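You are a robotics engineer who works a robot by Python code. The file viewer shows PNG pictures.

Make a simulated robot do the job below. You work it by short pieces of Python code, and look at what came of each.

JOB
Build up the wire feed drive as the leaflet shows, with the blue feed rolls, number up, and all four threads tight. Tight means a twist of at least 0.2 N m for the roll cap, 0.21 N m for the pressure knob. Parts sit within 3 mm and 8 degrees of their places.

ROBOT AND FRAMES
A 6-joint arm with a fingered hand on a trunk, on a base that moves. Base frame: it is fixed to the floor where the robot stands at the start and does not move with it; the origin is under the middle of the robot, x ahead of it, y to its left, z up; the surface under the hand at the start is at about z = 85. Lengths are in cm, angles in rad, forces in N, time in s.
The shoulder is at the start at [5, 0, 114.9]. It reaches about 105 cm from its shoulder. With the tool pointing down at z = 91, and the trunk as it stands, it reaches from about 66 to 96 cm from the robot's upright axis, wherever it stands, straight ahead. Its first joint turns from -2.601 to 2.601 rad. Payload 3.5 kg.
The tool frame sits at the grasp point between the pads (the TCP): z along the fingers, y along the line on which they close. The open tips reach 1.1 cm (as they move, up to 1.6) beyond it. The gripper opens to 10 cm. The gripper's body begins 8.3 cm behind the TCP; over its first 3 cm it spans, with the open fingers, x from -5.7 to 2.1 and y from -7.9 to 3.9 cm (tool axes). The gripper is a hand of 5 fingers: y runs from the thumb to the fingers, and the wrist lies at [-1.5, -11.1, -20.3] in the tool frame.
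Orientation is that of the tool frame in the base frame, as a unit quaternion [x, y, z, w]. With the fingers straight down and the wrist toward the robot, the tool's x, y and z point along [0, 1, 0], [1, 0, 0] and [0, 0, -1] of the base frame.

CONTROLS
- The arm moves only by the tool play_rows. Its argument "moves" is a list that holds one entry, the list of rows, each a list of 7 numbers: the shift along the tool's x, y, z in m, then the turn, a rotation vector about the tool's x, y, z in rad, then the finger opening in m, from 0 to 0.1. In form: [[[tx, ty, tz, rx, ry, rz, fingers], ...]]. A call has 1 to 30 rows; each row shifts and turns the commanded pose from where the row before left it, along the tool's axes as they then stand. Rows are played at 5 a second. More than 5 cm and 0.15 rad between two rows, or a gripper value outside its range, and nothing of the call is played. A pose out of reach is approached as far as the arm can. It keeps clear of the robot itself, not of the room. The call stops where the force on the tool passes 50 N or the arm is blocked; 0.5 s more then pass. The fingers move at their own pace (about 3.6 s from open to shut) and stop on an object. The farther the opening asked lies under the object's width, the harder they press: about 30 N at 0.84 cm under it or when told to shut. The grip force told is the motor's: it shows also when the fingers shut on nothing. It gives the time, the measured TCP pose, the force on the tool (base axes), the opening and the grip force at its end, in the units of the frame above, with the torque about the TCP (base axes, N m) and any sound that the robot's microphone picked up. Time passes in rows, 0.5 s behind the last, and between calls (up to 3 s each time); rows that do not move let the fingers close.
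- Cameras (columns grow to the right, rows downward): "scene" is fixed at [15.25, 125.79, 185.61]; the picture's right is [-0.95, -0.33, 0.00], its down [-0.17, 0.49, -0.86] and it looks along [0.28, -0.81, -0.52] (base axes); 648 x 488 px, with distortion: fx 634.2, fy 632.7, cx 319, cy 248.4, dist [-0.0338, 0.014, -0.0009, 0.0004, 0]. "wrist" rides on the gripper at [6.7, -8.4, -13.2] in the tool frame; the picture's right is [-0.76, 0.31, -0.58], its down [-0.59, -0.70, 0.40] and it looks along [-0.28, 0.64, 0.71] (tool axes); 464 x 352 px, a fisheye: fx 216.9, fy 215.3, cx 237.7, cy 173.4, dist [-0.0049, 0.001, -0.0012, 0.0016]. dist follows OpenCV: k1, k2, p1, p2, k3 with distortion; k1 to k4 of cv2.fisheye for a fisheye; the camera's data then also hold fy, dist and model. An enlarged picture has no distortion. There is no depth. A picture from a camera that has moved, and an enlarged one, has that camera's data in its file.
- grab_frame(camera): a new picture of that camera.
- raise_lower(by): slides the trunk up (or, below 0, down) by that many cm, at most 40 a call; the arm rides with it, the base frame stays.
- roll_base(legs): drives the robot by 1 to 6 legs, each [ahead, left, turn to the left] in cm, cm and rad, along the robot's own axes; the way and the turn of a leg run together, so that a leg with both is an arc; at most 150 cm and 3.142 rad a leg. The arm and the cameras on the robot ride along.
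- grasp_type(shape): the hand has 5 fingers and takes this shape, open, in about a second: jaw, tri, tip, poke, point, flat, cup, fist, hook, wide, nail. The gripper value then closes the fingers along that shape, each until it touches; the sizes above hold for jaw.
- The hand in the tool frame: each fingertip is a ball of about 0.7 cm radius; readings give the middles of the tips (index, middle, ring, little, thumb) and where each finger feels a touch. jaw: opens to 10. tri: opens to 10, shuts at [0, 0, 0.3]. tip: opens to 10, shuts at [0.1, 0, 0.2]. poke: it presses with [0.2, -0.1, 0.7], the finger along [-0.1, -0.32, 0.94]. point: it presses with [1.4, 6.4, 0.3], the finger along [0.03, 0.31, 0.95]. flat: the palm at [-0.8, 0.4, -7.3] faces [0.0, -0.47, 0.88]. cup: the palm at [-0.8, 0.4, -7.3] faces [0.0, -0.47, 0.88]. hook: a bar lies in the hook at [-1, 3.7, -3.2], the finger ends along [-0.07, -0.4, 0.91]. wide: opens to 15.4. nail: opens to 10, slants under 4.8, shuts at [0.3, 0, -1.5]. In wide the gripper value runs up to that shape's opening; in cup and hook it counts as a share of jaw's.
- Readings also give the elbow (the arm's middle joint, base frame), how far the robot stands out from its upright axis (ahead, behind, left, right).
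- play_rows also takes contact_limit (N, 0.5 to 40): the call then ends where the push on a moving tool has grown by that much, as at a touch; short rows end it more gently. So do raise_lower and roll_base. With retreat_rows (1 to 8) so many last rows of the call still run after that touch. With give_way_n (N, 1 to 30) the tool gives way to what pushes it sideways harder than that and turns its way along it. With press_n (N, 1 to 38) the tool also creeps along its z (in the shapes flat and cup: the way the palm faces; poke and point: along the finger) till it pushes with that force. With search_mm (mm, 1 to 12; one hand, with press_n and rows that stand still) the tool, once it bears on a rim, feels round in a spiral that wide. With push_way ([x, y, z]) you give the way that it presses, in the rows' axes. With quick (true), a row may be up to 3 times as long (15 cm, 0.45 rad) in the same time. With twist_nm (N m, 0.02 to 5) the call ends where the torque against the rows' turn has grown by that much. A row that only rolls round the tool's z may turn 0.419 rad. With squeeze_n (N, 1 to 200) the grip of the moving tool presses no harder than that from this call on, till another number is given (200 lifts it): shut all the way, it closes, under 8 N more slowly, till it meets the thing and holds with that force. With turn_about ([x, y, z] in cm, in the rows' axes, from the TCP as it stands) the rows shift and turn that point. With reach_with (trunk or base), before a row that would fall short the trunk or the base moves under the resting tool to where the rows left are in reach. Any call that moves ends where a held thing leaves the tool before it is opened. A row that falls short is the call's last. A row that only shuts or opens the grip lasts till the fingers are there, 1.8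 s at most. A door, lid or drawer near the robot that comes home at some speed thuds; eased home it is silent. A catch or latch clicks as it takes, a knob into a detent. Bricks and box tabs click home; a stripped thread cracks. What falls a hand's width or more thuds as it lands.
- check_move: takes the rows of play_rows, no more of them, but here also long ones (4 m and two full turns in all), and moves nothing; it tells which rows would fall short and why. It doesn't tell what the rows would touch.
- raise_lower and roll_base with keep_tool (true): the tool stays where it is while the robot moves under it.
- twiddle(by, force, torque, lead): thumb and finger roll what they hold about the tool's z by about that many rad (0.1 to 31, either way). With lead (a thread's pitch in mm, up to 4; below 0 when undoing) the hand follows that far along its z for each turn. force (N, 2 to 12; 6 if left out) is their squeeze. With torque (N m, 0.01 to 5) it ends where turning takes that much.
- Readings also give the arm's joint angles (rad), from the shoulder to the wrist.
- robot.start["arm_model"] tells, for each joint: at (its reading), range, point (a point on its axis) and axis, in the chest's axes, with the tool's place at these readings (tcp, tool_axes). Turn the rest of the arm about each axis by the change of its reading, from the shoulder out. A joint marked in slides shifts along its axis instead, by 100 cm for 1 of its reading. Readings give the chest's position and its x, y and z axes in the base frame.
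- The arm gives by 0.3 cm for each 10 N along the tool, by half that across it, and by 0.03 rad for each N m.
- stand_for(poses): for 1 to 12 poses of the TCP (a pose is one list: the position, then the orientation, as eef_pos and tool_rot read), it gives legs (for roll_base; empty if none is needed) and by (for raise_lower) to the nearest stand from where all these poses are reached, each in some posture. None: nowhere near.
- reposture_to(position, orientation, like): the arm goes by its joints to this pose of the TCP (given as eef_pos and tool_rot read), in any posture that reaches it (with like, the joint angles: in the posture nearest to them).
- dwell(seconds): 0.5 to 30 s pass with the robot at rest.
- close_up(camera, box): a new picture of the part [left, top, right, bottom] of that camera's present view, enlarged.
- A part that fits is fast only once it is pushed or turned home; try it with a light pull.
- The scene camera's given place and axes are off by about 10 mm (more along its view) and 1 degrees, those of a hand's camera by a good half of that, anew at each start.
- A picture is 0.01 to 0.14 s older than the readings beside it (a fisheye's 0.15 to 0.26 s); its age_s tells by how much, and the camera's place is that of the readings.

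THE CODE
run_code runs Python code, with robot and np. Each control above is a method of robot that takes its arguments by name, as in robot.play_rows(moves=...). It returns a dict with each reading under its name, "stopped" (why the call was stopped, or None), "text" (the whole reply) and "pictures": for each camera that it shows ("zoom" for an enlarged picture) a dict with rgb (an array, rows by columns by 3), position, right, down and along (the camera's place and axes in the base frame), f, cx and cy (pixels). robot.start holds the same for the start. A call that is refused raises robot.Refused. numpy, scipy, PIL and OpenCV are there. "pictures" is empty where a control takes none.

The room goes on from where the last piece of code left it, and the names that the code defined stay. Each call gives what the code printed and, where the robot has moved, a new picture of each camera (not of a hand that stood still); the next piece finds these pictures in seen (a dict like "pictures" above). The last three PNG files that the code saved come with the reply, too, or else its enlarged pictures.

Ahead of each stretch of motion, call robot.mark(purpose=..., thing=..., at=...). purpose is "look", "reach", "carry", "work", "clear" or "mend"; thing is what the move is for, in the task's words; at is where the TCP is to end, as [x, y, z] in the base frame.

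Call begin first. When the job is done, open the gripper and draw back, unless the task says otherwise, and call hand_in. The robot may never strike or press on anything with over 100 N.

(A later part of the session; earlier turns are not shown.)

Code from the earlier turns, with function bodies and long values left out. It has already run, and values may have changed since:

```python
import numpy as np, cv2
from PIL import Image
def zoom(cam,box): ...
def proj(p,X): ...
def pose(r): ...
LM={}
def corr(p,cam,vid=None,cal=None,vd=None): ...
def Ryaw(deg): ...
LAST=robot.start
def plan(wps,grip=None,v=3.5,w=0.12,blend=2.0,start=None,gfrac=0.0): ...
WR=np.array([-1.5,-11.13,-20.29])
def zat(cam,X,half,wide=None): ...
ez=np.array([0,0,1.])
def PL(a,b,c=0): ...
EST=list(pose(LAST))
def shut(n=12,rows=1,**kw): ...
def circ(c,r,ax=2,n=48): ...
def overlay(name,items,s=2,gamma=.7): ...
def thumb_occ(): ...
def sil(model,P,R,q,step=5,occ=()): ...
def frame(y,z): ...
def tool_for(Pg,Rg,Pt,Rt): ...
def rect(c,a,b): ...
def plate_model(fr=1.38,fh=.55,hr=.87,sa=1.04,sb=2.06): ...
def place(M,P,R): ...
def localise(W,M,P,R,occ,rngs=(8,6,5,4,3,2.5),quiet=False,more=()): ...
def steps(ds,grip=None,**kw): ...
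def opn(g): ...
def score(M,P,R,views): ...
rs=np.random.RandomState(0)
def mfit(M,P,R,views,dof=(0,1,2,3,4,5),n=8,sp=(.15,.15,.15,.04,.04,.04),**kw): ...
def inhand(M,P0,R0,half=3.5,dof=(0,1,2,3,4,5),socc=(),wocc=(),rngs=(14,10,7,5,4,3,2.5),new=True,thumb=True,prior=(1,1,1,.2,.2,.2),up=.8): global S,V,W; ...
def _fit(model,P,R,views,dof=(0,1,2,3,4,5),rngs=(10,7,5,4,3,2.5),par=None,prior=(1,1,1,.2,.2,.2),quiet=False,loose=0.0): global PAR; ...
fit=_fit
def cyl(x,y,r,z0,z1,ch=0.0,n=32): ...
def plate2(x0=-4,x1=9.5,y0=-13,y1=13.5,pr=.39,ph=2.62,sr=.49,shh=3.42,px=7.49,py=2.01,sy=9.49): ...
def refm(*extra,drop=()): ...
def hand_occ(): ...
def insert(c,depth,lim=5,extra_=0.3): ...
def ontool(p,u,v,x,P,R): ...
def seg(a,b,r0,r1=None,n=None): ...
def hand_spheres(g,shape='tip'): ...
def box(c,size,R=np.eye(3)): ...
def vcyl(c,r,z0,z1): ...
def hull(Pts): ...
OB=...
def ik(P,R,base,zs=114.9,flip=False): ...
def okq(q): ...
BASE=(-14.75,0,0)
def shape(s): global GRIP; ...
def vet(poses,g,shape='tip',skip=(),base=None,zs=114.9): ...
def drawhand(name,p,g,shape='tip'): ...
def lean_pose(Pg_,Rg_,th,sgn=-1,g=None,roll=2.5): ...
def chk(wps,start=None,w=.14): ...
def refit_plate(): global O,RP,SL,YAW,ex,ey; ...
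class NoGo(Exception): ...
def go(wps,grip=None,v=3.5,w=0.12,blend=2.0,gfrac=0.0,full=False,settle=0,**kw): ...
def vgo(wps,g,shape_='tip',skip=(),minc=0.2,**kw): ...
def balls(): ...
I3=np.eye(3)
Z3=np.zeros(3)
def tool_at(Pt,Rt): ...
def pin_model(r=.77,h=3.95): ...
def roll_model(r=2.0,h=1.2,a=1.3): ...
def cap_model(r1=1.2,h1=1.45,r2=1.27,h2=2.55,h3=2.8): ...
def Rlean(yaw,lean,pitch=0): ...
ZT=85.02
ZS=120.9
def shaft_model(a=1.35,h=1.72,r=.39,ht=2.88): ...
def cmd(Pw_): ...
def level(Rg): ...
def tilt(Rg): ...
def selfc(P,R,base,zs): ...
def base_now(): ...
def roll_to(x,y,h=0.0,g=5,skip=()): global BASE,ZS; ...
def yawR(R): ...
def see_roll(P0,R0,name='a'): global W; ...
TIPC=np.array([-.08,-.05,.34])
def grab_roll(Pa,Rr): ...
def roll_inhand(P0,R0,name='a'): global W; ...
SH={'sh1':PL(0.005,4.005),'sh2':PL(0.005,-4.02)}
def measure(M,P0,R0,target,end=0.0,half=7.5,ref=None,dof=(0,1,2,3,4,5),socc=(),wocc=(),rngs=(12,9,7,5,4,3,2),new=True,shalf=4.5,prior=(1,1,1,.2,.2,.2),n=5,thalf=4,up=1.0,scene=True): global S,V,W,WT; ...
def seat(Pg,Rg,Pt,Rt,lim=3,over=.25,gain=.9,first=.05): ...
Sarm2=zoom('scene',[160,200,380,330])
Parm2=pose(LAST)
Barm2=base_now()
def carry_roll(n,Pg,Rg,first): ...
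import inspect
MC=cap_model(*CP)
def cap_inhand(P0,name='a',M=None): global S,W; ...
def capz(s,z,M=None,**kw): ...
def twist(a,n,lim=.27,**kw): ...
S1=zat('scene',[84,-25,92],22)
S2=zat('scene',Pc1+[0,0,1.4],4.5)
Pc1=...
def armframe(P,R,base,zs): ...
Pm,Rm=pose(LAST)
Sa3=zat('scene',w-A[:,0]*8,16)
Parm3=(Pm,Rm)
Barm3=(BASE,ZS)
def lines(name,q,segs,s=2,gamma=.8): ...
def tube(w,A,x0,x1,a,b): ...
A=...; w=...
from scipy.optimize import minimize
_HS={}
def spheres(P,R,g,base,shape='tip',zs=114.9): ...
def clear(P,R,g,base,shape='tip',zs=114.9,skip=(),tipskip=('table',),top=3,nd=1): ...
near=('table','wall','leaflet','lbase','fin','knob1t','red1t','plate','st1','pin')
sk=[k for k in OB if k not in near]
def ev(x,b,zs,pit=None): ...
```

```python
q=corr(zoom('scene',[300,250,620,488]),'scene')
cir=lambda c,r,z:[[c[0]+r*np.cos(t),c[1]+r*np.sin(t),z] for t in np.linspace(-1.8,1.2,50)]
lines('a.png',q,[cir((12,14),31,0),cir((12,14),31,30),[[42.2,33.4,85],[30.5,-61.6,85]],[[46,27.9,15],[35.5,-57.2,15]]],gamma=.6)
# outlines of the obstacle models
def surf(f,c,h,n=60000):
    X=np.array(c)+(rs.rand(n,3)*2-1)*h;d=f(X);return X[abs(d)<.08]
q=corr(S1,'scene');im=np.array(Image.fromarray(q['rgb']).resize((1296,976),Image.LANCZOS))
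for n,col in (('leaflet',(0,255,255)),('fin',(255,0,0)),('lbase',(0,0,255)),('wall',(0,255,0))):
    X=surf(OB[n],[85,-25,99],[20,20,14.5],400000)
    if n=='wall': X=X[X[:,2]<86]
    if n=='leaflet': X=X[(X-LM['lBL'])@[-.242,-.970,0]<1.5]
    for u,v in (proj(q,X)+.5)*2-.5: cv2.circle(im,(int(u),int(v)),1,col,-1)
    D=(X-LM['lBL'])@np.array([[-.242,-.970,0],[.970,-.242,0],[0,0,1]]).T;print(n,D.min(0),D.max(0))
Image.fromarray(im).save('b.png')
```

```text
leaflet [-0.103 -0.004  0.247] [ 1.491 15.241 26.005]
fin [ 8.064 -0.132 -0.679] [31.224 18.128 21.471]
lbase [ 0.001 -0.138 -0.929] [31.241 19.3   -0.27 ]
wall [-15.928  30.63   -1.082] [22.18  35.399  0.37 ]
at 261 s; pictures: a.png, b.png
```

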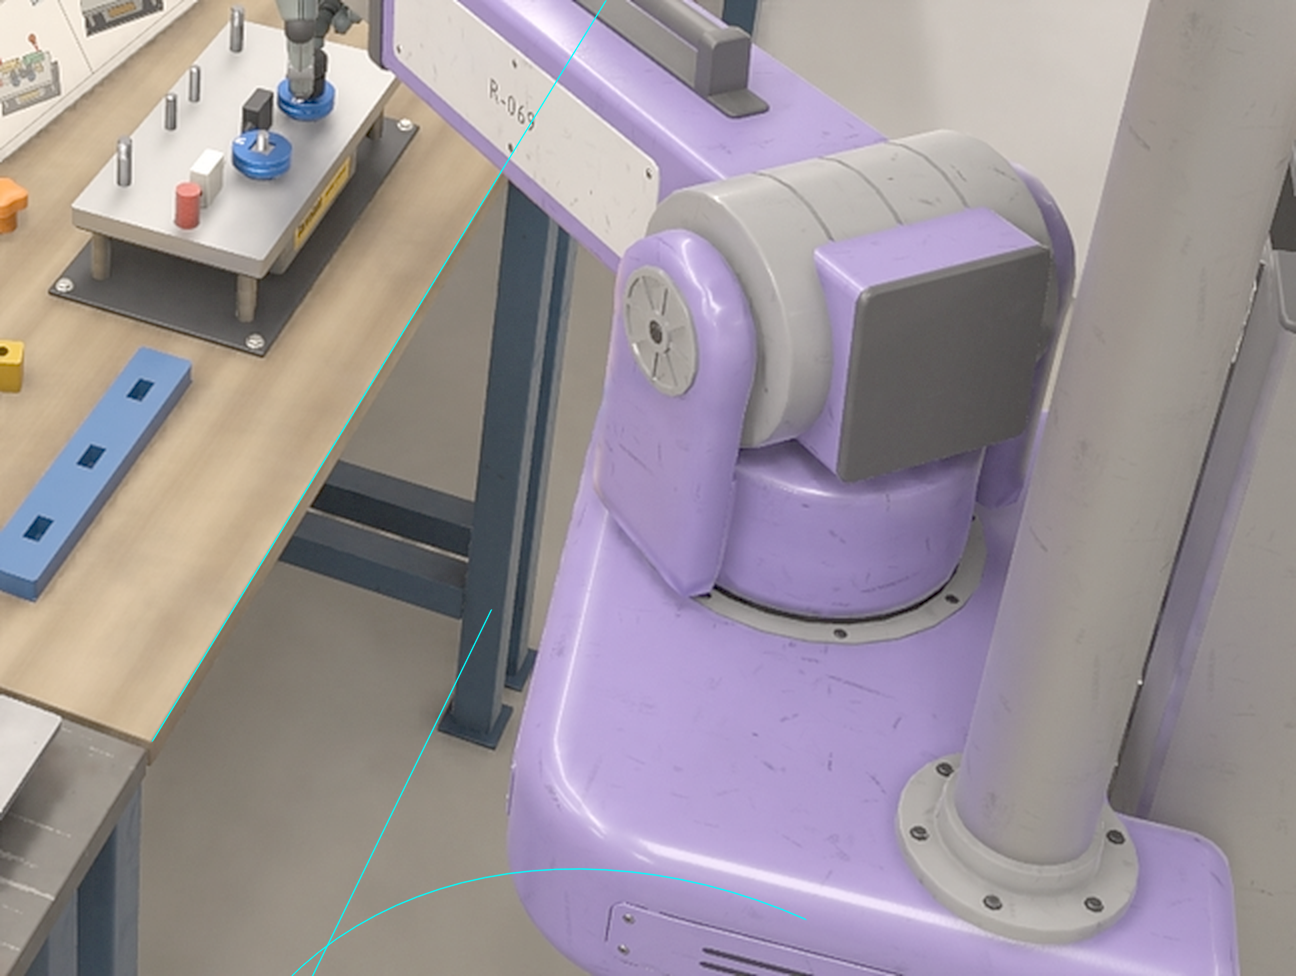

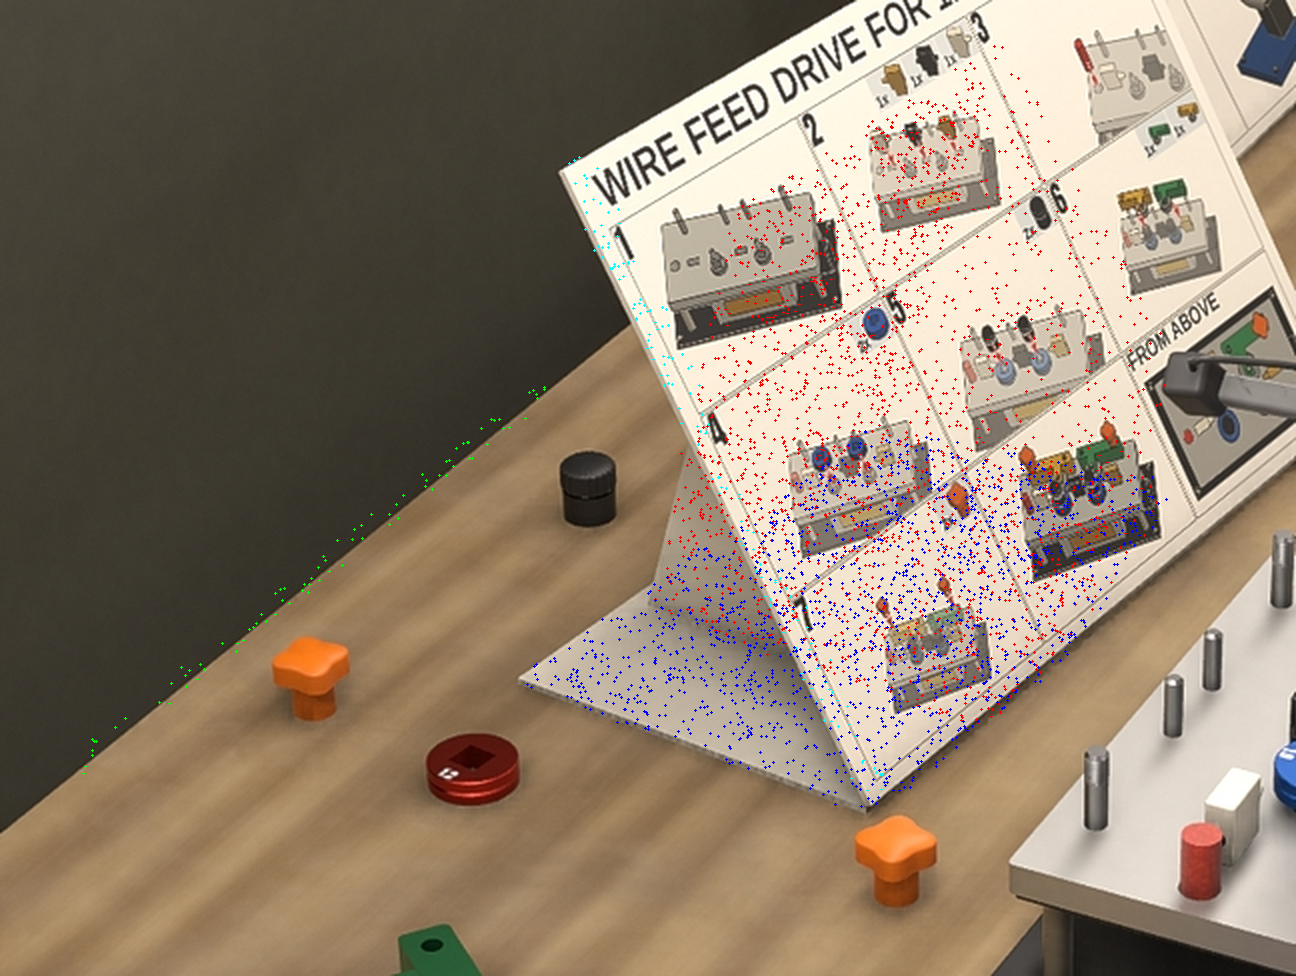

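```python
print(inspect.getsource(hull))
uL=np.array([-.242,-.970,0]);nL=np.array([.970,-.242,0]);bk=nL*.866-ez*.5
c4=[LM['lBL']-(nL*.5+ez*.866)*.6,LM['lTL']];c4+=[c+uL*42 for c in c4]
c_=np.mean(c4,0)+bk*.35;up_=c4[1]-c4[0];Ln=np.linalg.norm(up_);up_/=Ln;u2=uL-up_*(uL@up_);u2/=np.linalg.norm(u2)
OB['leaflet']=box(c_,[42,Ln,.8],np.array([u2,up_,np.cross(u2,up_)]).T)
RL=Rlean(-29,55,-1);PL1=Pc1+[0,0,2.1]-RL@TIPC
bt=(12.3,14,0.013)
for d in ([0,20,9],[.7,12,5.5],[.7,6,3.5],[.8,3,2],[.4,1,.7],[0,0,0]): print(d,clear(PL1+d,RL,4.5,bt,'tip',ZS,skip=('cap1',),top=4),ik(PL1+d,RL,bt,ZS)[0].round(3))
Ppre=PL1+[-.5,20,9]-[bt[0]-BASE[0],bt[1]-BASE[1],0];print(Ppre)
wp=[(EST[0]+[0,0,4.5],None),(np.array([62,-8,102]),Rlean(-60,10,0)),(Ppre,RL)]
_,ps=plan(wp,None,3.5,.12,1.8,start=tuple(EST));print(vet(ps,4.5,'tip',('capB','sh2'),BASE,ZS),min(selfc(p,r,BASE,ZS) for p,r in ps),chk(wp))
```

```text
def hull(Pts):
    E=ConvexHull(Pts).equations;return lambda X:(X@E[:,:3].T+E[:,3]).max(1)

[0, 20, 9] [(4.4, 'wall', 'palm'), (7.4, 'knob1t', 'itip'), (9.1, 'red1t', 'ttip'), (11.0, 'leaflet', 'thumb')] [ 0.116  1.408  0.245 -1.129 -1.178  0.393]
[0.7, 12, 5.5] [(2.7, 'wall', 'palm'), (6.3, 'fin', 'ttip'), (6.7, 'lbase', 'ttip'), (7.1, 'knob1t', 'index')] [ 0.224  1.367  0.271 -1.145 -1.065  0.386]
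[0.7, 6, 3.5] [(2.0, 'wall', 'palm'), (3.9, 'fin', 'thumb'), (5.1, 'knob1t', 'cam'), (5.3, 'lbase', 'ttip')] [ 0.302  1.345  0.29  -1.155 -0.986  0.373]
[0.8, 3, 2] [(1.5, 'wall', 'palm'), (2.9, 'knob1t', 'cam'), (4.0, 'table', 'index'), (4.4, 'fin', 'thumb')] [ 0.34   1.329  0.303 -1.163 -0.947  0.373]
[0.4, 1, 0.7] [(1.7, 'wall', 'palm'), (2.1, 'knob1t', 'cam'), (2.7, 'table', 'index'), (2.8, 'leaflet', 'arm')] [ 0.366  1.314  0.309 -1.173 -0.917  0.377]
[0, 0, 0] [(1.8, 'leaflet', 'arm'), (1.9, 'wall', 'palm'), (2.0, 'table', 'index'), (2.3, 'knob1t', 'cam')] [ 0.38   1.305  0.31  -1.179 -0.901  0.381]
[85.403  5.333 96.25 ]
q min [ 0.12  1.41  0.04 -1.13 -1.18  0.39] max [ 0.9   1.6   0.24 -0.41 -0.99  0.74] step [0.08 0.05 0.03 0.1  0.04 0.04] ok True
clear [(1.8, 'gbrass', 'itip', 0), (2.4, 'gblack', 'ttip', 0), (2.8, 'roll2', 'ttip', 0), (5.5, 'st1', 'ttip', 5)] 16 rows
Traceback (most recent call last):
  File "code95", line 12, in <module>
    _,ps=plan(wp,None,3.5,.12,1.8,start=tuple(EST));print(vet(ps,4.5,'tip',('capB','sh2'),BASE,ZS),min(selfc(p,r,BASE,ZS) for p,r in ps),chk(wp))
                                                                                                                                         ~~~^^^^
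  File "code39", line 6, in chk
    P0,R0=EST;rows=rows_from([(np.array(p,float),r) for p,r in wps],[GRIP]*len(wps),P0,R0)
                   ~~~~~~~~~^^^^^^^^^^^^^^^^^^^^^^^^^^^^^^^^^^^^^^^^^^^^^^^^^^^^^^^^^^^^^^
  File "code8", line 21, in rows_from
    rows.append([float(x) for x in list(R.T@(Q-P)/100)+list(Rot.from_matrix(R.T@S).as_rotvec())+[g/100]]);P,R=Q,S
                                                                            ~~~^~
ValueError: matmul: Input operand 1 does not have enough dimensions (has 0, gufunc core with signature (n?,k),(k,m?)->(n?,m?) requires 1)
at 261 s; pictures: none, as the robot has not moved
```

```python
robot.mark(purpose='reach',thing='second roll cap',at=[float(x) for x in PL1])
vgo(wp,4.5,skip=('capB','sh2'),blend=1.8,full=True)
roll_to(bt[0],bt[1],g=4.5)
wide=robot.grab_frame(camera='wrist')['pictures']['wrist']
W=zat('wrist',Pc1+[0,0,1.4],5,wide);Wl2=zat('wrist',[80,-18,92],12,wide)
overlay('a.png',[(corr(W,'wrist'),[(MC,Pc1,I3,[])])],gamma=.6)
lines('b.png',corr(Wl2,'wrist'),[[LM['lBL'],LM['lTL']],[LM['lBL']-[0,0,.3],LM['lBL']+nL*19.2-[0,0,.3]]])
```

```text
q min [ 0.12  1.41  0.04 -1.13 -1.18  0.39] max [ 0.89  1.6   0.24 -0.41 -0.99  0.74] step [0.08 0.05 0.03 0.1  0.04 0.04] ok True
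clear [(1.8, 'gbrass', 'itip', 0), (2.4, 'gblack', 'ttip', 0), (2.8, 'roll2', 'ttip', 0), (5.5, 'st1', 'ttip', 5)] 16 rows
t 264.9 P [85.51  5.43 95.99] yaw -28.2 z [-0.383 -0.724 -0.574] F [0.2, 0.4, 0.4] T [-0.01, 0.0, 0.01] w 4.89 gf 0.1 stop None
   meas-cmd [ 0.107  0.097 -0.26 ]
   ['fingertips: [[0.01, 2.96, 0.43], [-0.96, -1.26, -3.19], [-2.37, -1.6, -4.08], [-3.32, -1.62, -4.81], [-0.02, -3.16, 0.24]]', 'joint angles: [0.112, 1.405, 0.0, 0.241, -1.127, -1.175, 0.394]', "joints allow a turn about the tool's z of: [1.047, -1.396]"]
roll clear [(4.9, 'wall', 'palm'), (5.4, 'wall', 'palm')]
t 266.8 P [ 90.2  -12.93  95.99] yaw -28.3 z [-0.384 -0.725 -0.572] F [-0.4, -0.1, 0.1] T [-0.01, -0.01, 0.05] w 4.89 gf 0.0 stop None
   ['fingertips: [[0.01, 2.96, 0.43], [-0.96, -1.26, -3.19], [-2.37, -1.6, -4.08], [-3.32, -1.62, -4.81], [-0.02, -3.16, 0.24]]', 'joint angles: [0.113, 1.405, 0.0, 0.241, -1.127, -1.175, 0.394]']
[11.95, 14.09, 0.002] [12.0, 13.69, 120.79] [85.1, 35.1, 31.0, 31.2]
at 267 s; pictures: scene, wrist, a.png, b.png
```

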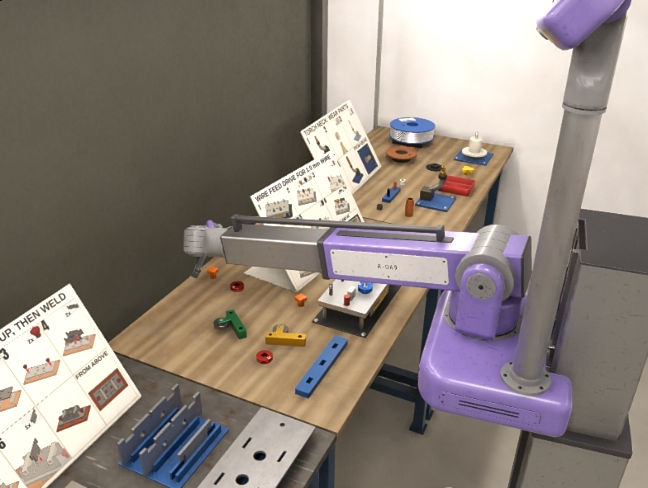

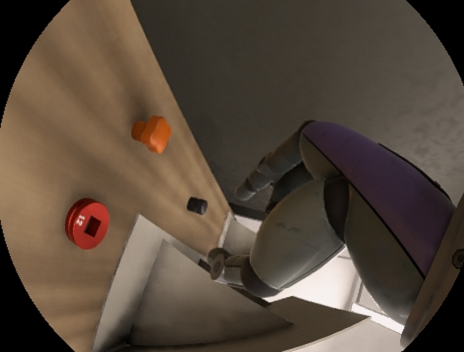

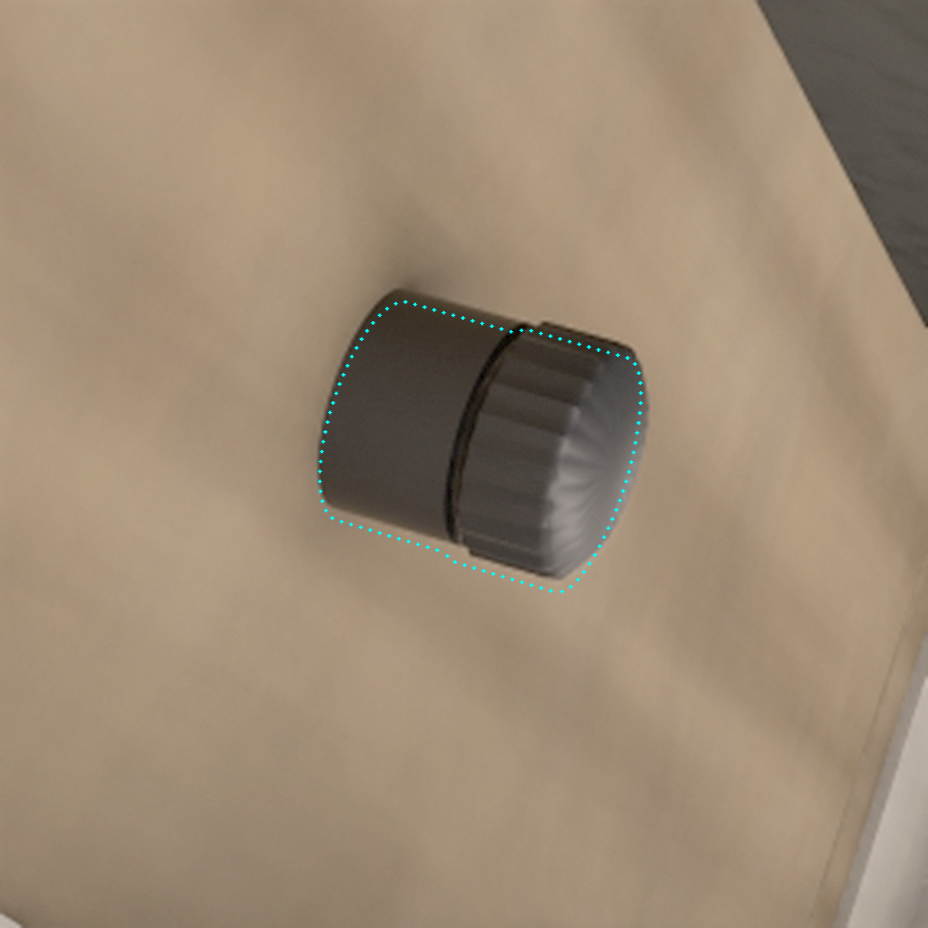

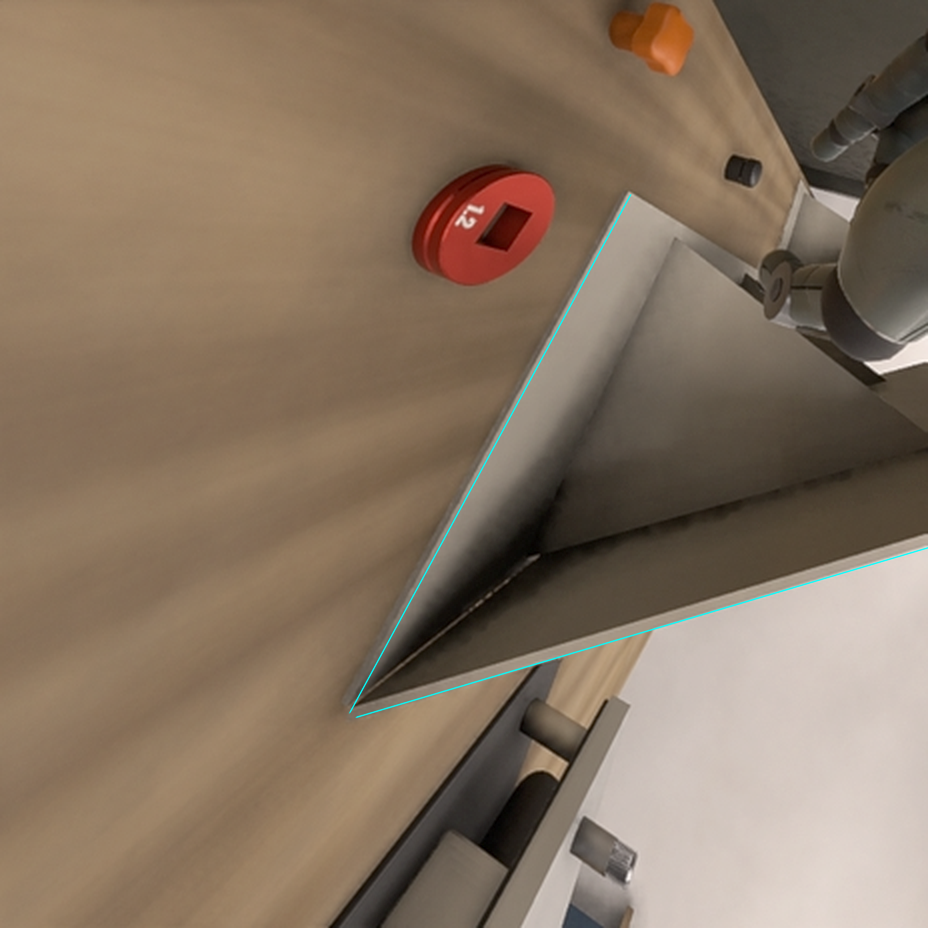

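```python
Wk1b=zat('wrist',[95.16,-12.86,86.5],3,wide)
PL1=Pc1+[.1,0,2.1]-RL@TIPC
vgo([(PL1+[.2,10,5.2],RL),(PL1+[.4,3,1.9],RL)],4.5,skip=('cap1',),v=2,blend=2,settle=2,full=True)
W=zat('wrist',Pc1+[0,0,1.4],4.5)
Pa,Ra=mfit(MC,Pc1,I3,[(corr(W,'wrist'),thumb_occ())],dof=(0,1,2),prior=(.3,.1,.2,1,1,.05),sp=(.2,.2,.1,0,0,.02),n=6,rngs=(14,10,7,5,3,2))
print(Pa-Pc1);overlay('a.png',[(corr(W,'wrist'),[(MC,Pa,Ra,[]),(balls(),Z3,I3,[])])],gamma=.5)
```

```text
q min [ 0.11  1.33  0.24 -1.17 -1.17  0.38] max [ 0.32  1.4   0.3  -1.13 -0.95  0.4 ] step [0.03 0.01 0.01 0.   0.03 0.  ] ok True
clear [(1.8, 'wall', 'palm', 10), (3.0, 'knob1t', 'cam', 10), (3.5, 'fin', 'thumb', 7), (3.9, 'table', 'index', 10)] 11 rows
t 269.4 P [ 91.46 -29.69  89.06] yaw -28.3 z [-0.385 -0.724 -0.573] F [-0.2, 0.3, 0.8] T [-0.03, -0.01, 0.02] w 4.89 gf 0.0 stop None
   meas-cmd [ 0.017 -0.153 -0.09 ]
   ['mean force: [0.03, -0.46, 0.37]', 'fingertips: [[0.01, 2.96, 0.43], [-0.96, -1.26, -3.19], [-2.37, -1.6, -4.08], [-3.32, -1.62, -4.81], [-0.02, -3.16, 0.24]]', 'joint angles: [0.33, 1.33, 0.0, 0.302, -1.161, -0.951, 0.374]', "joints allow a turn about the tool's z of: [0.524, -0.873]"]
  score 0.72
[0.05  0.21  0.202]
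at 269 s; pictures: scene, wrist, a.png
```

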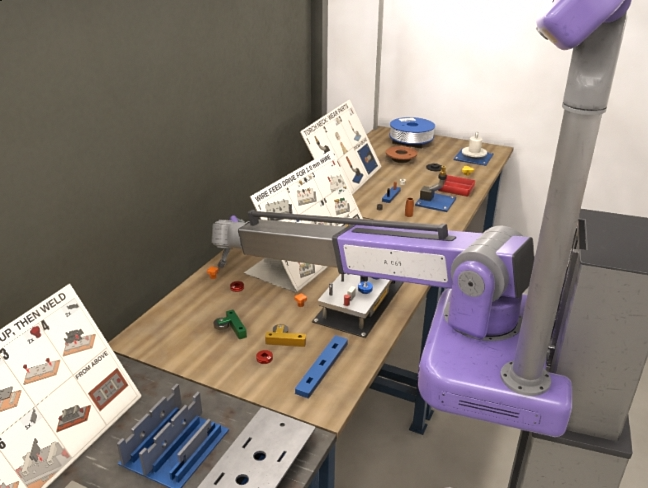

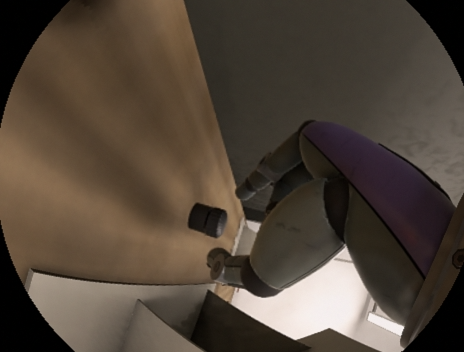

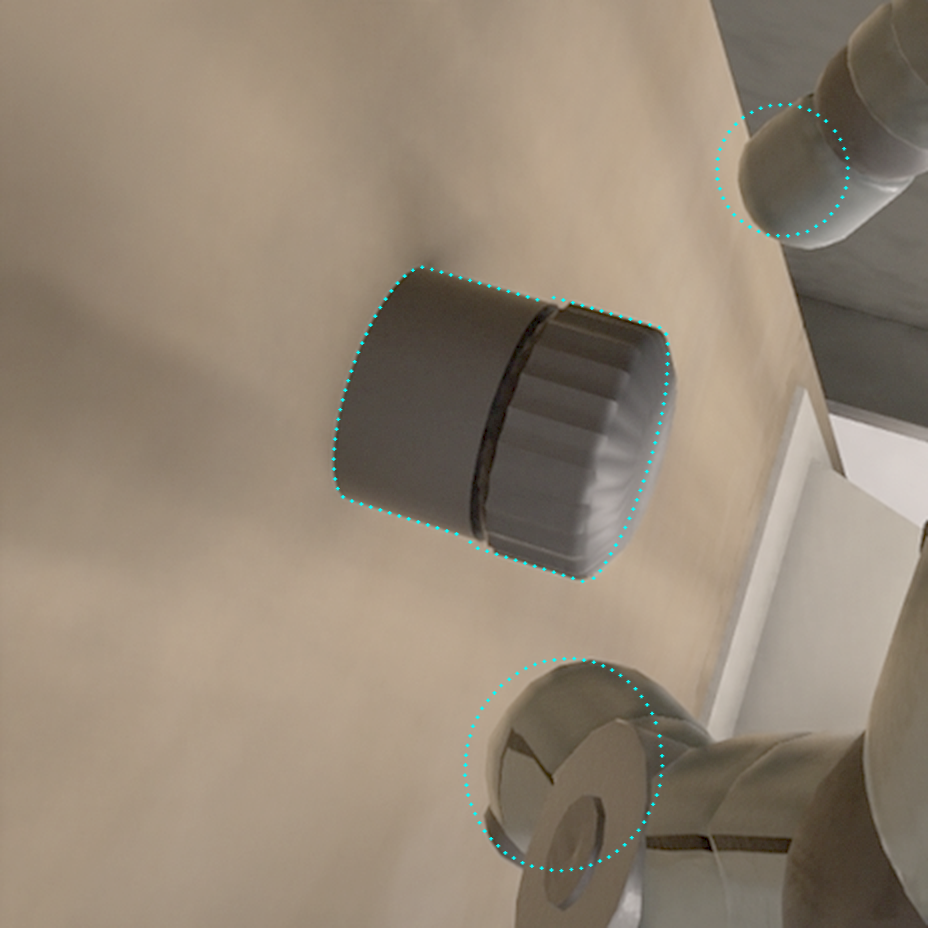

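```python
def cap_model2(r1,h1,r2,h2,h3): return [cyl(0,0,r1,0,h1+.1,n=48),np.vstack([circ([0,0,h1],r2),circ([0,0,h2],r2)]+[circ([0,0,h2+(h3-h2)*(1-t*t)],r2*t) for t in(.85,.65,.4,.15)])]
par=np.array([1.258,1.47,1.33,2.6,3.0]);Wside=W
for it in range(2):
    P_,_=fit(cap_model2,Pc1,I3,[(corr(Wside,'wrist'),thumb_occ()),(corr(S2,'scene'),[])],dof=(0,1),par=par,rngs=(10,7,5,3,2,2),prior=(.3,.3,.1,1,1,1),loose=.3);par=PAR.copy();print(P_)
MC2=cap_model2(*par)
Pa,Ra=mfit(MC2,Pa,I3,[(corr(W,'wrist'),thumb_occ())],dof=(0,1,2),prior=(.3,.3,.2,1,1,.05),sp=(.1,.1,.1,0,0,.02),n=4,rngs=(7,5,3,2));print(Pa-Pc1)
overlay('b.png',[(corr(W,'wrist'),[(MC2,Pa,Ra,[])]),(corr(S2,'scene'),[(MC2,P_,Ra,[])])],gamma=.5)
Pt_=cmd(Pc1+(Pa-Pc1)*[1,.7,.7]+[0,0,2.08])-RL@TIPC;print(Pt_,clear(Pt_,RL,3.8,BASE,'tip',ZS,skip=('cap1',)))
vgo([(Pt_+[.35,1.2,.8],RL),(Pt_,RL)],4.5,skip=('cap1',),v=.7,blend=.5,settle=3,full=True,k=0,contact_limit=3)
W=zat('wrist',Pc1+[0,0,1.4],4)
Pa,Ra=mfit(MC2,Pa,I3,[(corr(W,'wrist'),thumb_occ())],dof=(0,1,2),prior=(.3,.3,.2,1,1,.05),sp=(.2,.2,.1,0,0,.02),n=6,rngs=(14,10,7,5,3,2))
Pm,Rm=pose(LAST);print(Pa-Pc1,'cap - pinch, in yaw axes',Ryaw(-29).T@(Pa+[0,0,2.08]-Pm-Rm@TIPC));overlay('a.png',[(corr(W,'wrist'),[(MC2,Pa,Ra,[]),(balls(),Z3,I3,[])])],gamma=.5)
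```

```text
fit n 201 inl 0.9 med 0.25 bias -0.0 shift [0.044 0.064 0.145] par [1.263 1.722 1.338 2.703 2.936]
[ 90.749 -32.804  85.02 ]
fit n 202 inl 0.9 med 0.26 bias -0.02 shift [0.044 0.062 0.146] par [1.263 1.72  1.337 2.703 2.933]
[ 90.749 -32.803  85.02 ]
  score 0.83
[0.046 0.07  0.15 ]
[ 90.978 -32.381  87.398] [(1.9, 'leaflet', 'arm'), (1.9, 'wall', 'palm'), (2.1, 'table', 'index')]
q min [ 0.33  1.31  0.3  -1.18 -0.95  0.38] max [ 0.36  1.33  0.31 -1.17 -0.91  0.38] step [0.01 0.   0.   0.   0.01 0.  ] ok True
clear [(1.7, 'wall', 'palm', 2), (1.9, 'leaflet', 'arm', 6), (2.1, 'table', 'index', 6), (2.2, 'knob1t', 'cam', 3)] 7 rows
t 271.8 P [ 91.06 -32.44  87.27] yaw -28.3 z [-0.385 -0.722 -0.574] F [-1.2, 0.4, 1.1] T [0.0, -0.01, -0.03] w 4.89 gf 0.0 stop None
   meas-cmd [ 0.082 -0.059 -0.128]
   ['mean force: [-0.36, -0.28, 0.15]', 'fingertips: [[0.01, 2.96, 0.43], [-0.96, -1.26, -3.19], [-2.37, -1.6, -4.08], [-3.32, -1.62, -4.81], [-0.02, -3.16, 0.24]]', 'joint angles: [0.365, 1.309, 0.0, 0.312, -1.175, -0.909, 0.38]', "joints allow a turn about the tool's z of: [0.524, -0.698]"]
  score 0.79
[0.1   0.144 0.176] cap - pinch, in yaw axes [ 0.032 -0.036 -0.136]
at 272 s; pictures: scene, wrist, a.png
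```

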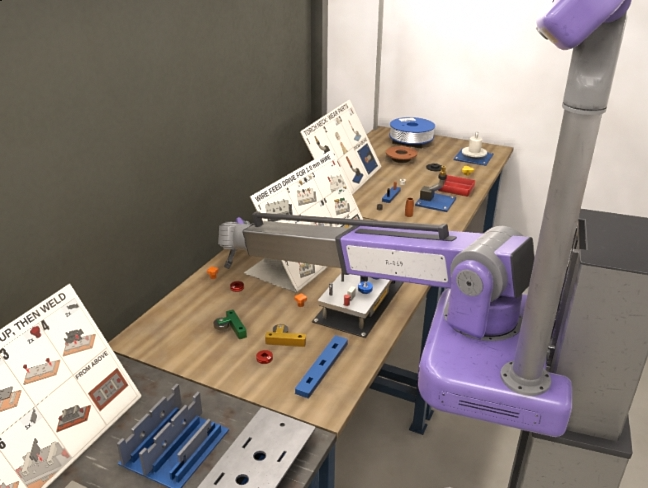

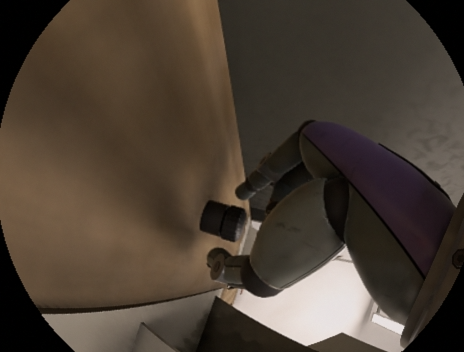

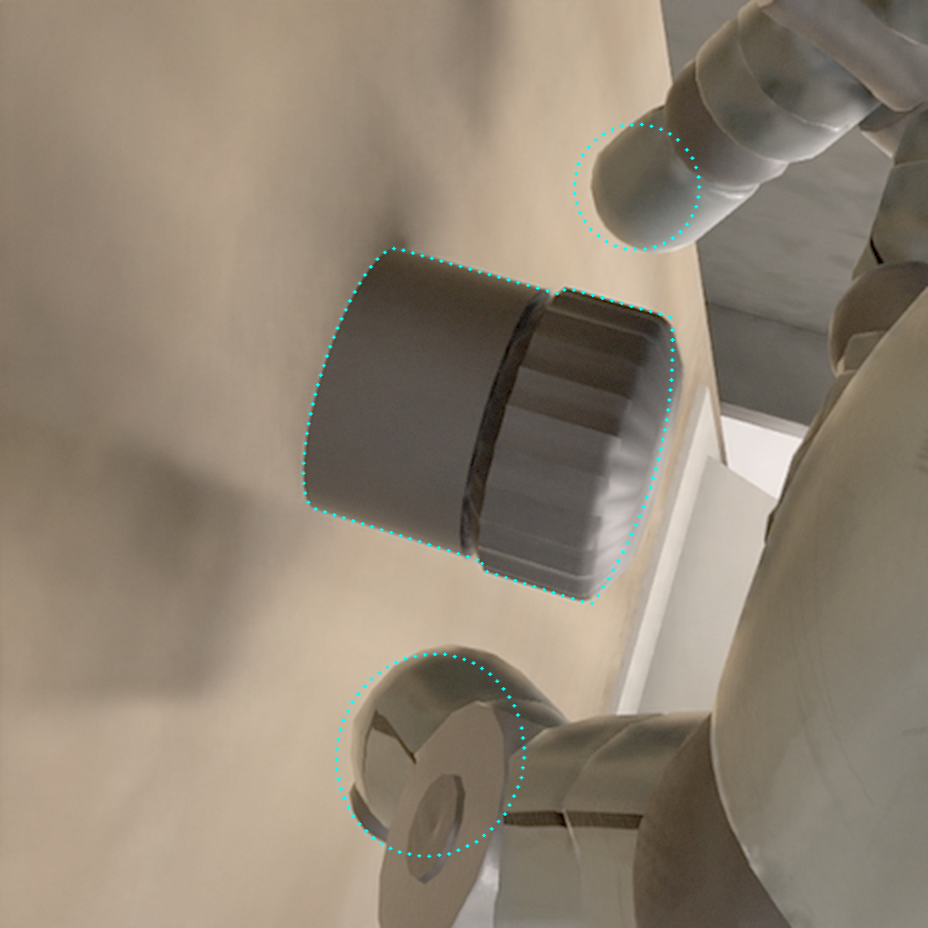

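```python
shut(7,rows=2)
OB.pop('cap1')
robot.mark(purpose='carry',thing='second roll cap',at=[float(x) for x in SH['sh1']+[0,0,4.5]])
if 2.2<LAST['grip_width']<2.9:
    P0_=EST[0].copy()
    vgo([(P0_+[0,.2,1],None),(P0_+[.1,2.5,2.4],None)],2.6,v=.8,blend=.6,settle=1,full=True)
    Pm,Rm=pose(LAST);P0=Pm+Rm@TIPC-[0,0,1.95]
    W=zat('wrist',P0+[0,0,1.4],4)
    Pg,Rg=mfit(MC2,P0,I3,[(corr(W,'wrist'),thumb_occ())],dof=(0,1,2,3,4),prior=(.2,.2,.2,.05,.05,.05),sp=(.1,.1,.1,.02,.02,.02),n=6,rngs=(14,10,7,5,3,2))
    print(Ryaw(-29).T@(Pg-P0),Rg[:,2]);overlay('a.png',[(corr(W,'wrist'),[(MC2,Pg,Rg,[]),(balls(),Z3,I3,[])])],gamma=.5)
```

```text
t 273.9 P [ 91.06 -32.44  87.28] yaw -28.3 z [-0.384 -0.723 -0.574] F [0.1, 0.0, 0.0] T [0.01, 0.02, 0.01] w 2.33 gf 7.1 stop None
   meas-cmd [ 0.082 -0.059 -0.118]
   ['mean force: [-0.14, 0.05, 0.14]', 'fingertips: [[-0.05, 1.74, 0.44], [-0.8, -1.56, -4.3], [-2.28, -1.97, -4.99], [-3.12, -1.94, -5.93], [0.01, -1.94, 0.23]]', 'touch: [[0.09, 1.27, 0.32], -, -, -, [-0.03, -1.33, 0.34]]', 'joint angles: [0.365, 1.309, 0.0, 0.312, -1.175, -0.909, 0.38]', "joints allow a turn about the tool's z of: [0.524, -0.698]"]
q min [ 0.33  1.31  0.3  -1.18 -0.95  0.37] max [ 0.36  1.33  0.31 -1.16 -0.91  0.38] step [0.01 0.01 0.   0.   0.01 0.01] ok True
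clear [(1.9, 'leaflet', 'arm', 0), (1.9, 'wall', 'palm', 0), (2.3, 'table', 'index', 0), (2.6, 'knob1t', 'cam', 1)] 7 rows
t 275.9 P [ 91.25 -29.82  89.71] yaw -28.3 z [-0.384 -0.723 -0.574] F [-0.4, 0.7, 0.1] T [-0.02, 0.04, 0.0] w 2.29 gf 6.9 stop None
   meas-cmd [ 0.164  0.067 -0.076]
   ['fingertips: [[0.03, 1.73, 0.33], [-0.79, -1.6, -4.94], [-2.22, -1.96, -5.51], [-3.21, -1.77, -6.14], [0.02, -1.8, 0.26]]', 'touch: [[0.08, 1.23, 0.34], -, -, -, [0.05, -1.37, 0.38]]', 'joint angles: [0.333, 1.335, 0.0, 0.298, -1.157, -0.949, 0.363]', "joints allow a turn about the tool's z of: [0.698, -0.873]"]
  score 0.77
[-0.073 -0.235  0.042] [ 0.013 -0.026  1.   ]
at 276 s; pictures: scene, wrist, a.png
```

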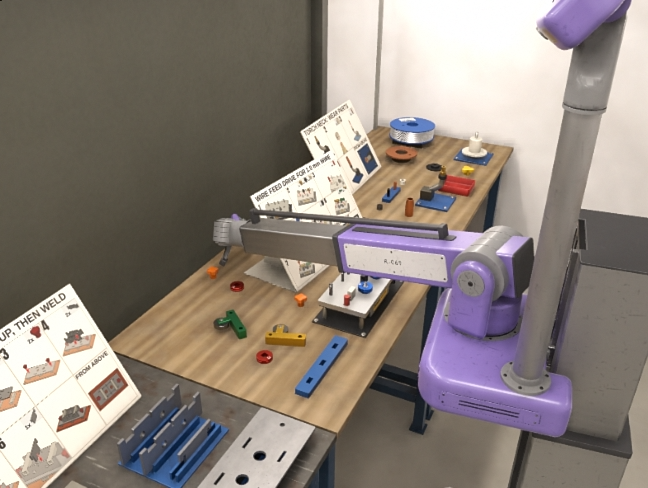

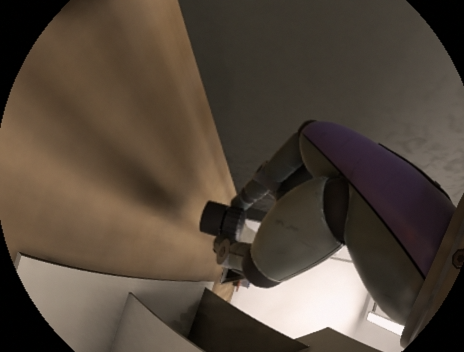

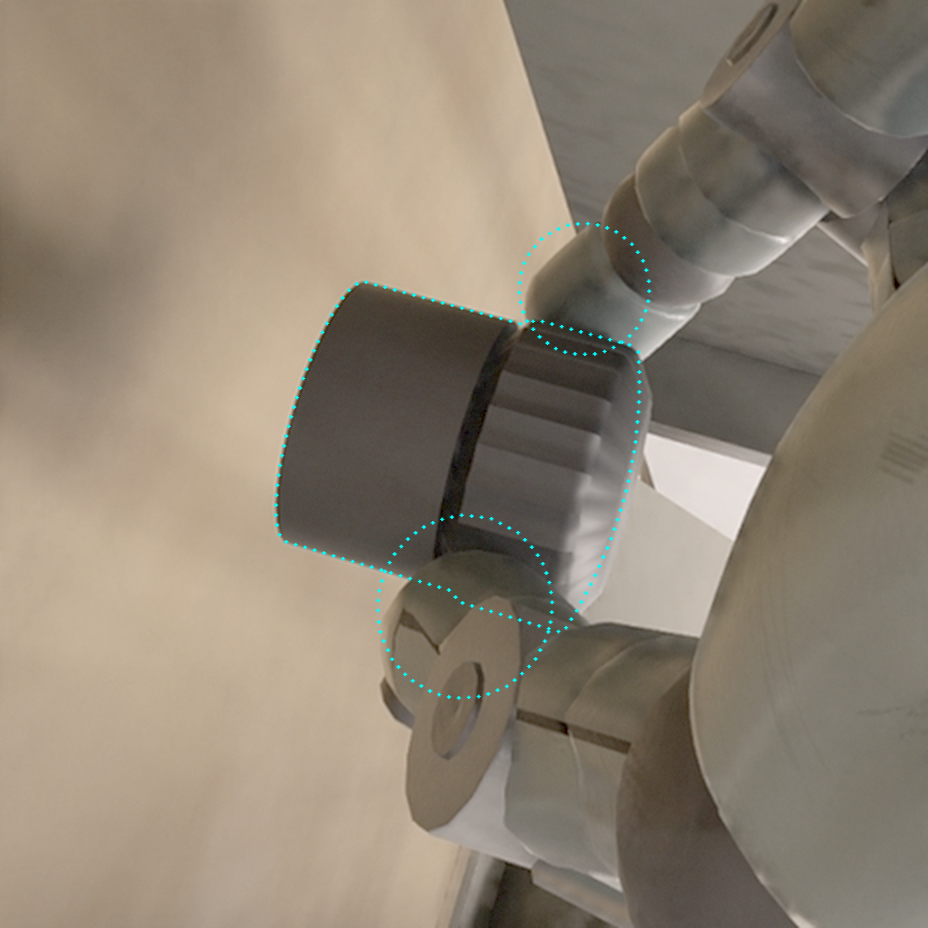

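```python
OFFC=(pose(LAST)[1].T@(Pg-pose(LAST)[0]),pose(LAST)[1].T@Rg)
def sl(P,R,b): 
    q=ik(P,R,b,ZS)[0];return '%.3f%s'%(q[2],'' if okq(q) and selfc(P,R,b,ZS)>-1.5 else '!')
P1=SH['sh1']+[0,0,4.3]
yg=LM['yh1']+(LM['yh2']-LM['yh1'])*.6-[0,0,.5];gg=LM['gh1']+(LM['gh2']-LM['gh1'])*.6-[0,0,.5]
for b in [(9,29),(7,32),(5,32),(3,30),(0,28),(-3,26),(4,35),(7,38),(10,42)]:
    b=(*b,0)
    print(b,'lean',[sl(P1,Rlean(y,55),b) for y in(40,50,60,70)],'up',[sl(P1,Ryaw(y),b) for y in(20,10,-7,-25,-45)],
      '\n   Y',sl(yg,Ryaw(-76.5),b),sl(PL(7.5,6.5,2),Ryaw(172.9),b),ik(PL(7.5,6.5,2),Ryaw(172.9),b,ZS)[0].round(2),round(selfc(PL(7.5,6.5,2),Ryaw(172.9),b,ZS),1),'G',sl(gg,Ryaw(-134.7),b),sl(PL(7.5,-6.5,2),Ryaw(-7),b),'K1',sl(LM['knob1t'],Ryaw(-25),b),sl(LM['knob1t'],Rlean(-10,15),b),'st1',[sl(PL(7.5,9.5,5),Ryaw(y),b) for y in(10,-7,-40)])
print(robot.start['arm_model'])
```

```text
(9, 29, 0) lean ['-0.075!', '-0.048!', '-0.017!', '0.015!'] up ['0.039', '0.019', '-0.012!', '-0.038!', '-0.056!'] 
   Y 0.001! 0.184! [ 0.62  1.47  0.18 -0.33 -2.03  2.58] 9.7 G 0.249 0.119 K1 0.333! 0.326 st1 ['0.027', '-0.001!', '-0.033!']
(7, 32, 0) lean ['-0.041!', '-0.014!', '0.017', '0.049'] up ['0.074', '0.055', '0.024', '-0.003!', '-0.020!'] 
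   Y 0.027 0.218! [ 0.64  1.47  0.22 -0.34 -2.03  2.56] 9.8 G 0.274 0.155 K1 0.365! 0.358! st1 ['0.063', '0.034', '0.002!']
(5, 32, 0) lean ['-0.032!', '-0.006!', '0.024', '0.056'] up ['0.084', '0.065', '0.035', '0.009', '-0.008!'] 
   Y 0.045 0.234! [ 0.62  1.47  0.23 -0.33 -2.04  2.58] 9.6 G 0.293 0.165 K1 0.382! 0.375! st1 ['0.075', '0.047', '0.017']
(3, 30, 0) lean ['-0.039!', '-0.014!', '0.015', '0.046'] up ['0.078', '0.059', '0.029', '0.005', '-0.010!'] 
   Y 0.060 0.239! [ 0.58  1.47  0.24 -0.31 -2.05  2.62] 9.4 G 0.309 0.159 K1 0.390! 0.384! st1 ['0.074', '0.047', '0.020']
(0, 28, 0) lean ['-0.039!', '-0.016!', '0.012', '0.042'] up ['0.079', '0.060', '0.032', '0.009', '-0.003!'] 
   Y 0.085 0.254! [ 0.54  1.48  0.25 -0.28 -2.06  2.67] 9.0 G 0.335! 0.160 K1 0.408! 0.402! st1 ['0.081', '0.056', '0.032']
(-3, 26, 0) lean ['-0.036!', '-0.015!', '0.011', '0.041'] up ['0.083', '0.064', '0.037', '0.016', '0.007'] 
   Y 0.111 0.270! [ 0.49  1.48  0.27 -0.25 -2.08  2.72] 8.7 G 0.362! 0.164 K1 0.427! 0.422! st1 ['0.091', '0.067', '0.047']
(4, 35, 0) lean ['-0.002!', '0.025', '0.055', '0.087'] up ['0.115', '0.096', '0.065', '0.039', '0.021'] 
   Y 0.063 0.260! [ 0.65  1.48  0.26 -0.34 -2.03  2.55] 9.8 G 0.309 0.196 K1 0.405! 0.398! st1 ['0.105', '0.076', '0.045']
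(7, 38, 0) lean ['0.012', '0.040', '0.071', '0.104'] up ['0.127', '0.108', '0.076', '0.048', '0.028'] 
   Y 0.045 0.255! [ 0.71  1.48  0.25 -0.37 -2.01  2.49] 10.2 G 0.289 0.207 K1 0.396! 0.387! st1 ['0.110', '0.081', '0.045']
(10, 42, 0) lean ['0.039', '0.069', '0.100', '0.133!'] up ['0.152', '0.132', '0.100', '0.070', '0.047'] 
   Y 0.035 0.260 [ 0.77  1.48  0.26 -0.41 -1.98  2.42] 10.7 G 0.273 0.230 K1 0.394! 0.384! st1 ['0.127', '0.097', '0.056']
{'at': [1.02172, 2.0258, 0.0, 0.12566, 0.54035, -1.63974, -0.87581], 'range': [[-2.56563, 2.56563], [0.66323, 2.40855], [0.0, 0.0], [0.0, 0.33161], [-2.86234, 2.86234], [-2.00713, 2.00713], [-3.00197, 3.00197]], 'point': [[4.98, 0.04, -12.97], [4.98, 0.05, 0.03], [21.86, -27.53, 15.87], [28.69, -38.69, 22.28], [28.69, -38.69, 22.28], [33.37, -46.35, 26.67], [37.29, -46.36, 21.48]], 'axis': [[0.0002, -0.0004, -1.0], [-0.853, -0.5219, 0.0001], [0.0, 0.0, 0.0], [0.4687, -0.7661, 0.4398], [0.4687, -0.7661, 0.4398], [-0.6134, -0.6406, -0.462], [0.6018, -0.0004, -0.7986]], 'slides': [False, False, False, True, False, False, False], 'tcp': [44.5, -44.86, 6.38], 'tool_axes': [[0.0, 1.0, -0.0004], [1.0, 0.0, 0.0], [0.0, -0.0004, -1.0]]}
at 276 s; pictures: none, as the robot has not moved
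```

```python
SC=corr(robot.start['pictures']['scene'],'scene')['position']
def vis(X,P,R,g,b,shape='tip'):
    A,n=spheres(P,R,g,b,shape,ZS);d=SC-X;d/=np.linalg.norm(d);v=A[:,:3]-X;t=np.maximum(v@d,0);D=np.linalg.norm(v-t[:,None]*d,axis=1)-A[:,3];D[np.isin(n,['itip','ttip','mtip'])]=99;i=D.argmin();return round(D[i],1),str(n[i])
for b in [(10,42,0),(7,38,0),(4,35,0)]:
    print(b,vis(SH['sh1']+[0,0,3],SH['sh1']+[0,0,5.3],Rlean(55,55),2.6,b),[vis(PL(7.5,y,2.7),PL(7.5,6.5,5.5),Rlean(172.9,-10),2,b) for y in(1,2,9.5,10.7)],ik(PL(7.5,6.5,5.5),Rlean(172.9,-10),b,ZS)[0])
vgo([(np.array([91.3,-23,94]),None)],2.6,v=2,blend=1)
roll_to(10,42,g=2.6)
print(LAST['grip_width'])
```

```text
(10, 42, 0) (np.float64(-0.1), 'index') [(np.float64(-0.9), 'arm'), (np.float64(-0.5), 'arm'), (np.float64(2.9), 'ring'), (np.float64(3.6), 'ring')] [ 0.735  1.515  0.237 -0.516 -1.948  2.503]
(7, 38, 0) (np.float64(-0.1), 'index') [(np.float64(-0.3), 'index'), (np.float64(-0.1), 'index'), (np.float64(2.9), 'ring'), (np.float64(3.6), 'ring')] [ 0.665  1.514  0.234 -0.487 -1.982  2.569]
(4, 35, 0) (np.float64(-0.1), 'index') [(np.float64(-0.3), 'index'), (np.float64(-0.1), 'index'), (np.float64(2.9), 'ring'), (np.float64(3.6), 'ring')] [ 0.606  1.515  0.241 -0.46  -2.009  2.626]
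q min [ 0.24  1.34  0.27 -1.16 -1.05  0.36] max [ 0.32  1.38  0.3  -1.13 -0.96  0.37] step [0.02 0.01 0.01 0.01 0.03 0.  ] ok True
clear [(2.1, 'wall', 'palm', 0), (3.9, 'knob1t', 'cam', 0), (4.4, 'fin', 'thumb', 2), (7.4, 'lbase', 'ttip', 3)] 6 rows
t 277.5 P [ 91.12 -23.1   93.98] yaw -28.4 z [-0.386 -0.722 -0.574] F [0.9, 0.2, -0.7] T [0.0, 0.01, 0.01] w 2.29 gf 7.4 stop None
   meas-cmd [-0.18 -0.1  -0.02]
roll clear [(2.9, 'wall', 'palm'), (3.3, 'wall', 'palm')]
t 279.6 P [89.01  5.79 94.  ] yaw -28.2 z [-0.384 -0.723 -0.575] F [-0.6, 0.3, 0.2] T [-0.03, 0.02, -0.01] w 2.29 gf 6.8 stop None
   ['fingertips: [[0.04, 1.66, 0.39], [-0.79, -1.6, -4.94], [-2.22, -1.96, -5.51], [-3.21, -1.77, -6.14], [-0.05, -1.88, 0.32]]', 'touch: [[0.13, 1.19, 0.32], -, -, -, [0.0, -1.38, 0.3]]', 'joint angles: [0.248, 1.384, 0.0, 0.271, -1.133, -1.045, 0.353]']
[10.06, 42.56, 0.008] [9.97, 42.51, 120.66] [86.1, 34.9, 31.0, 39.5]
2.29
at 280 s; pictures: scene, wrist
```

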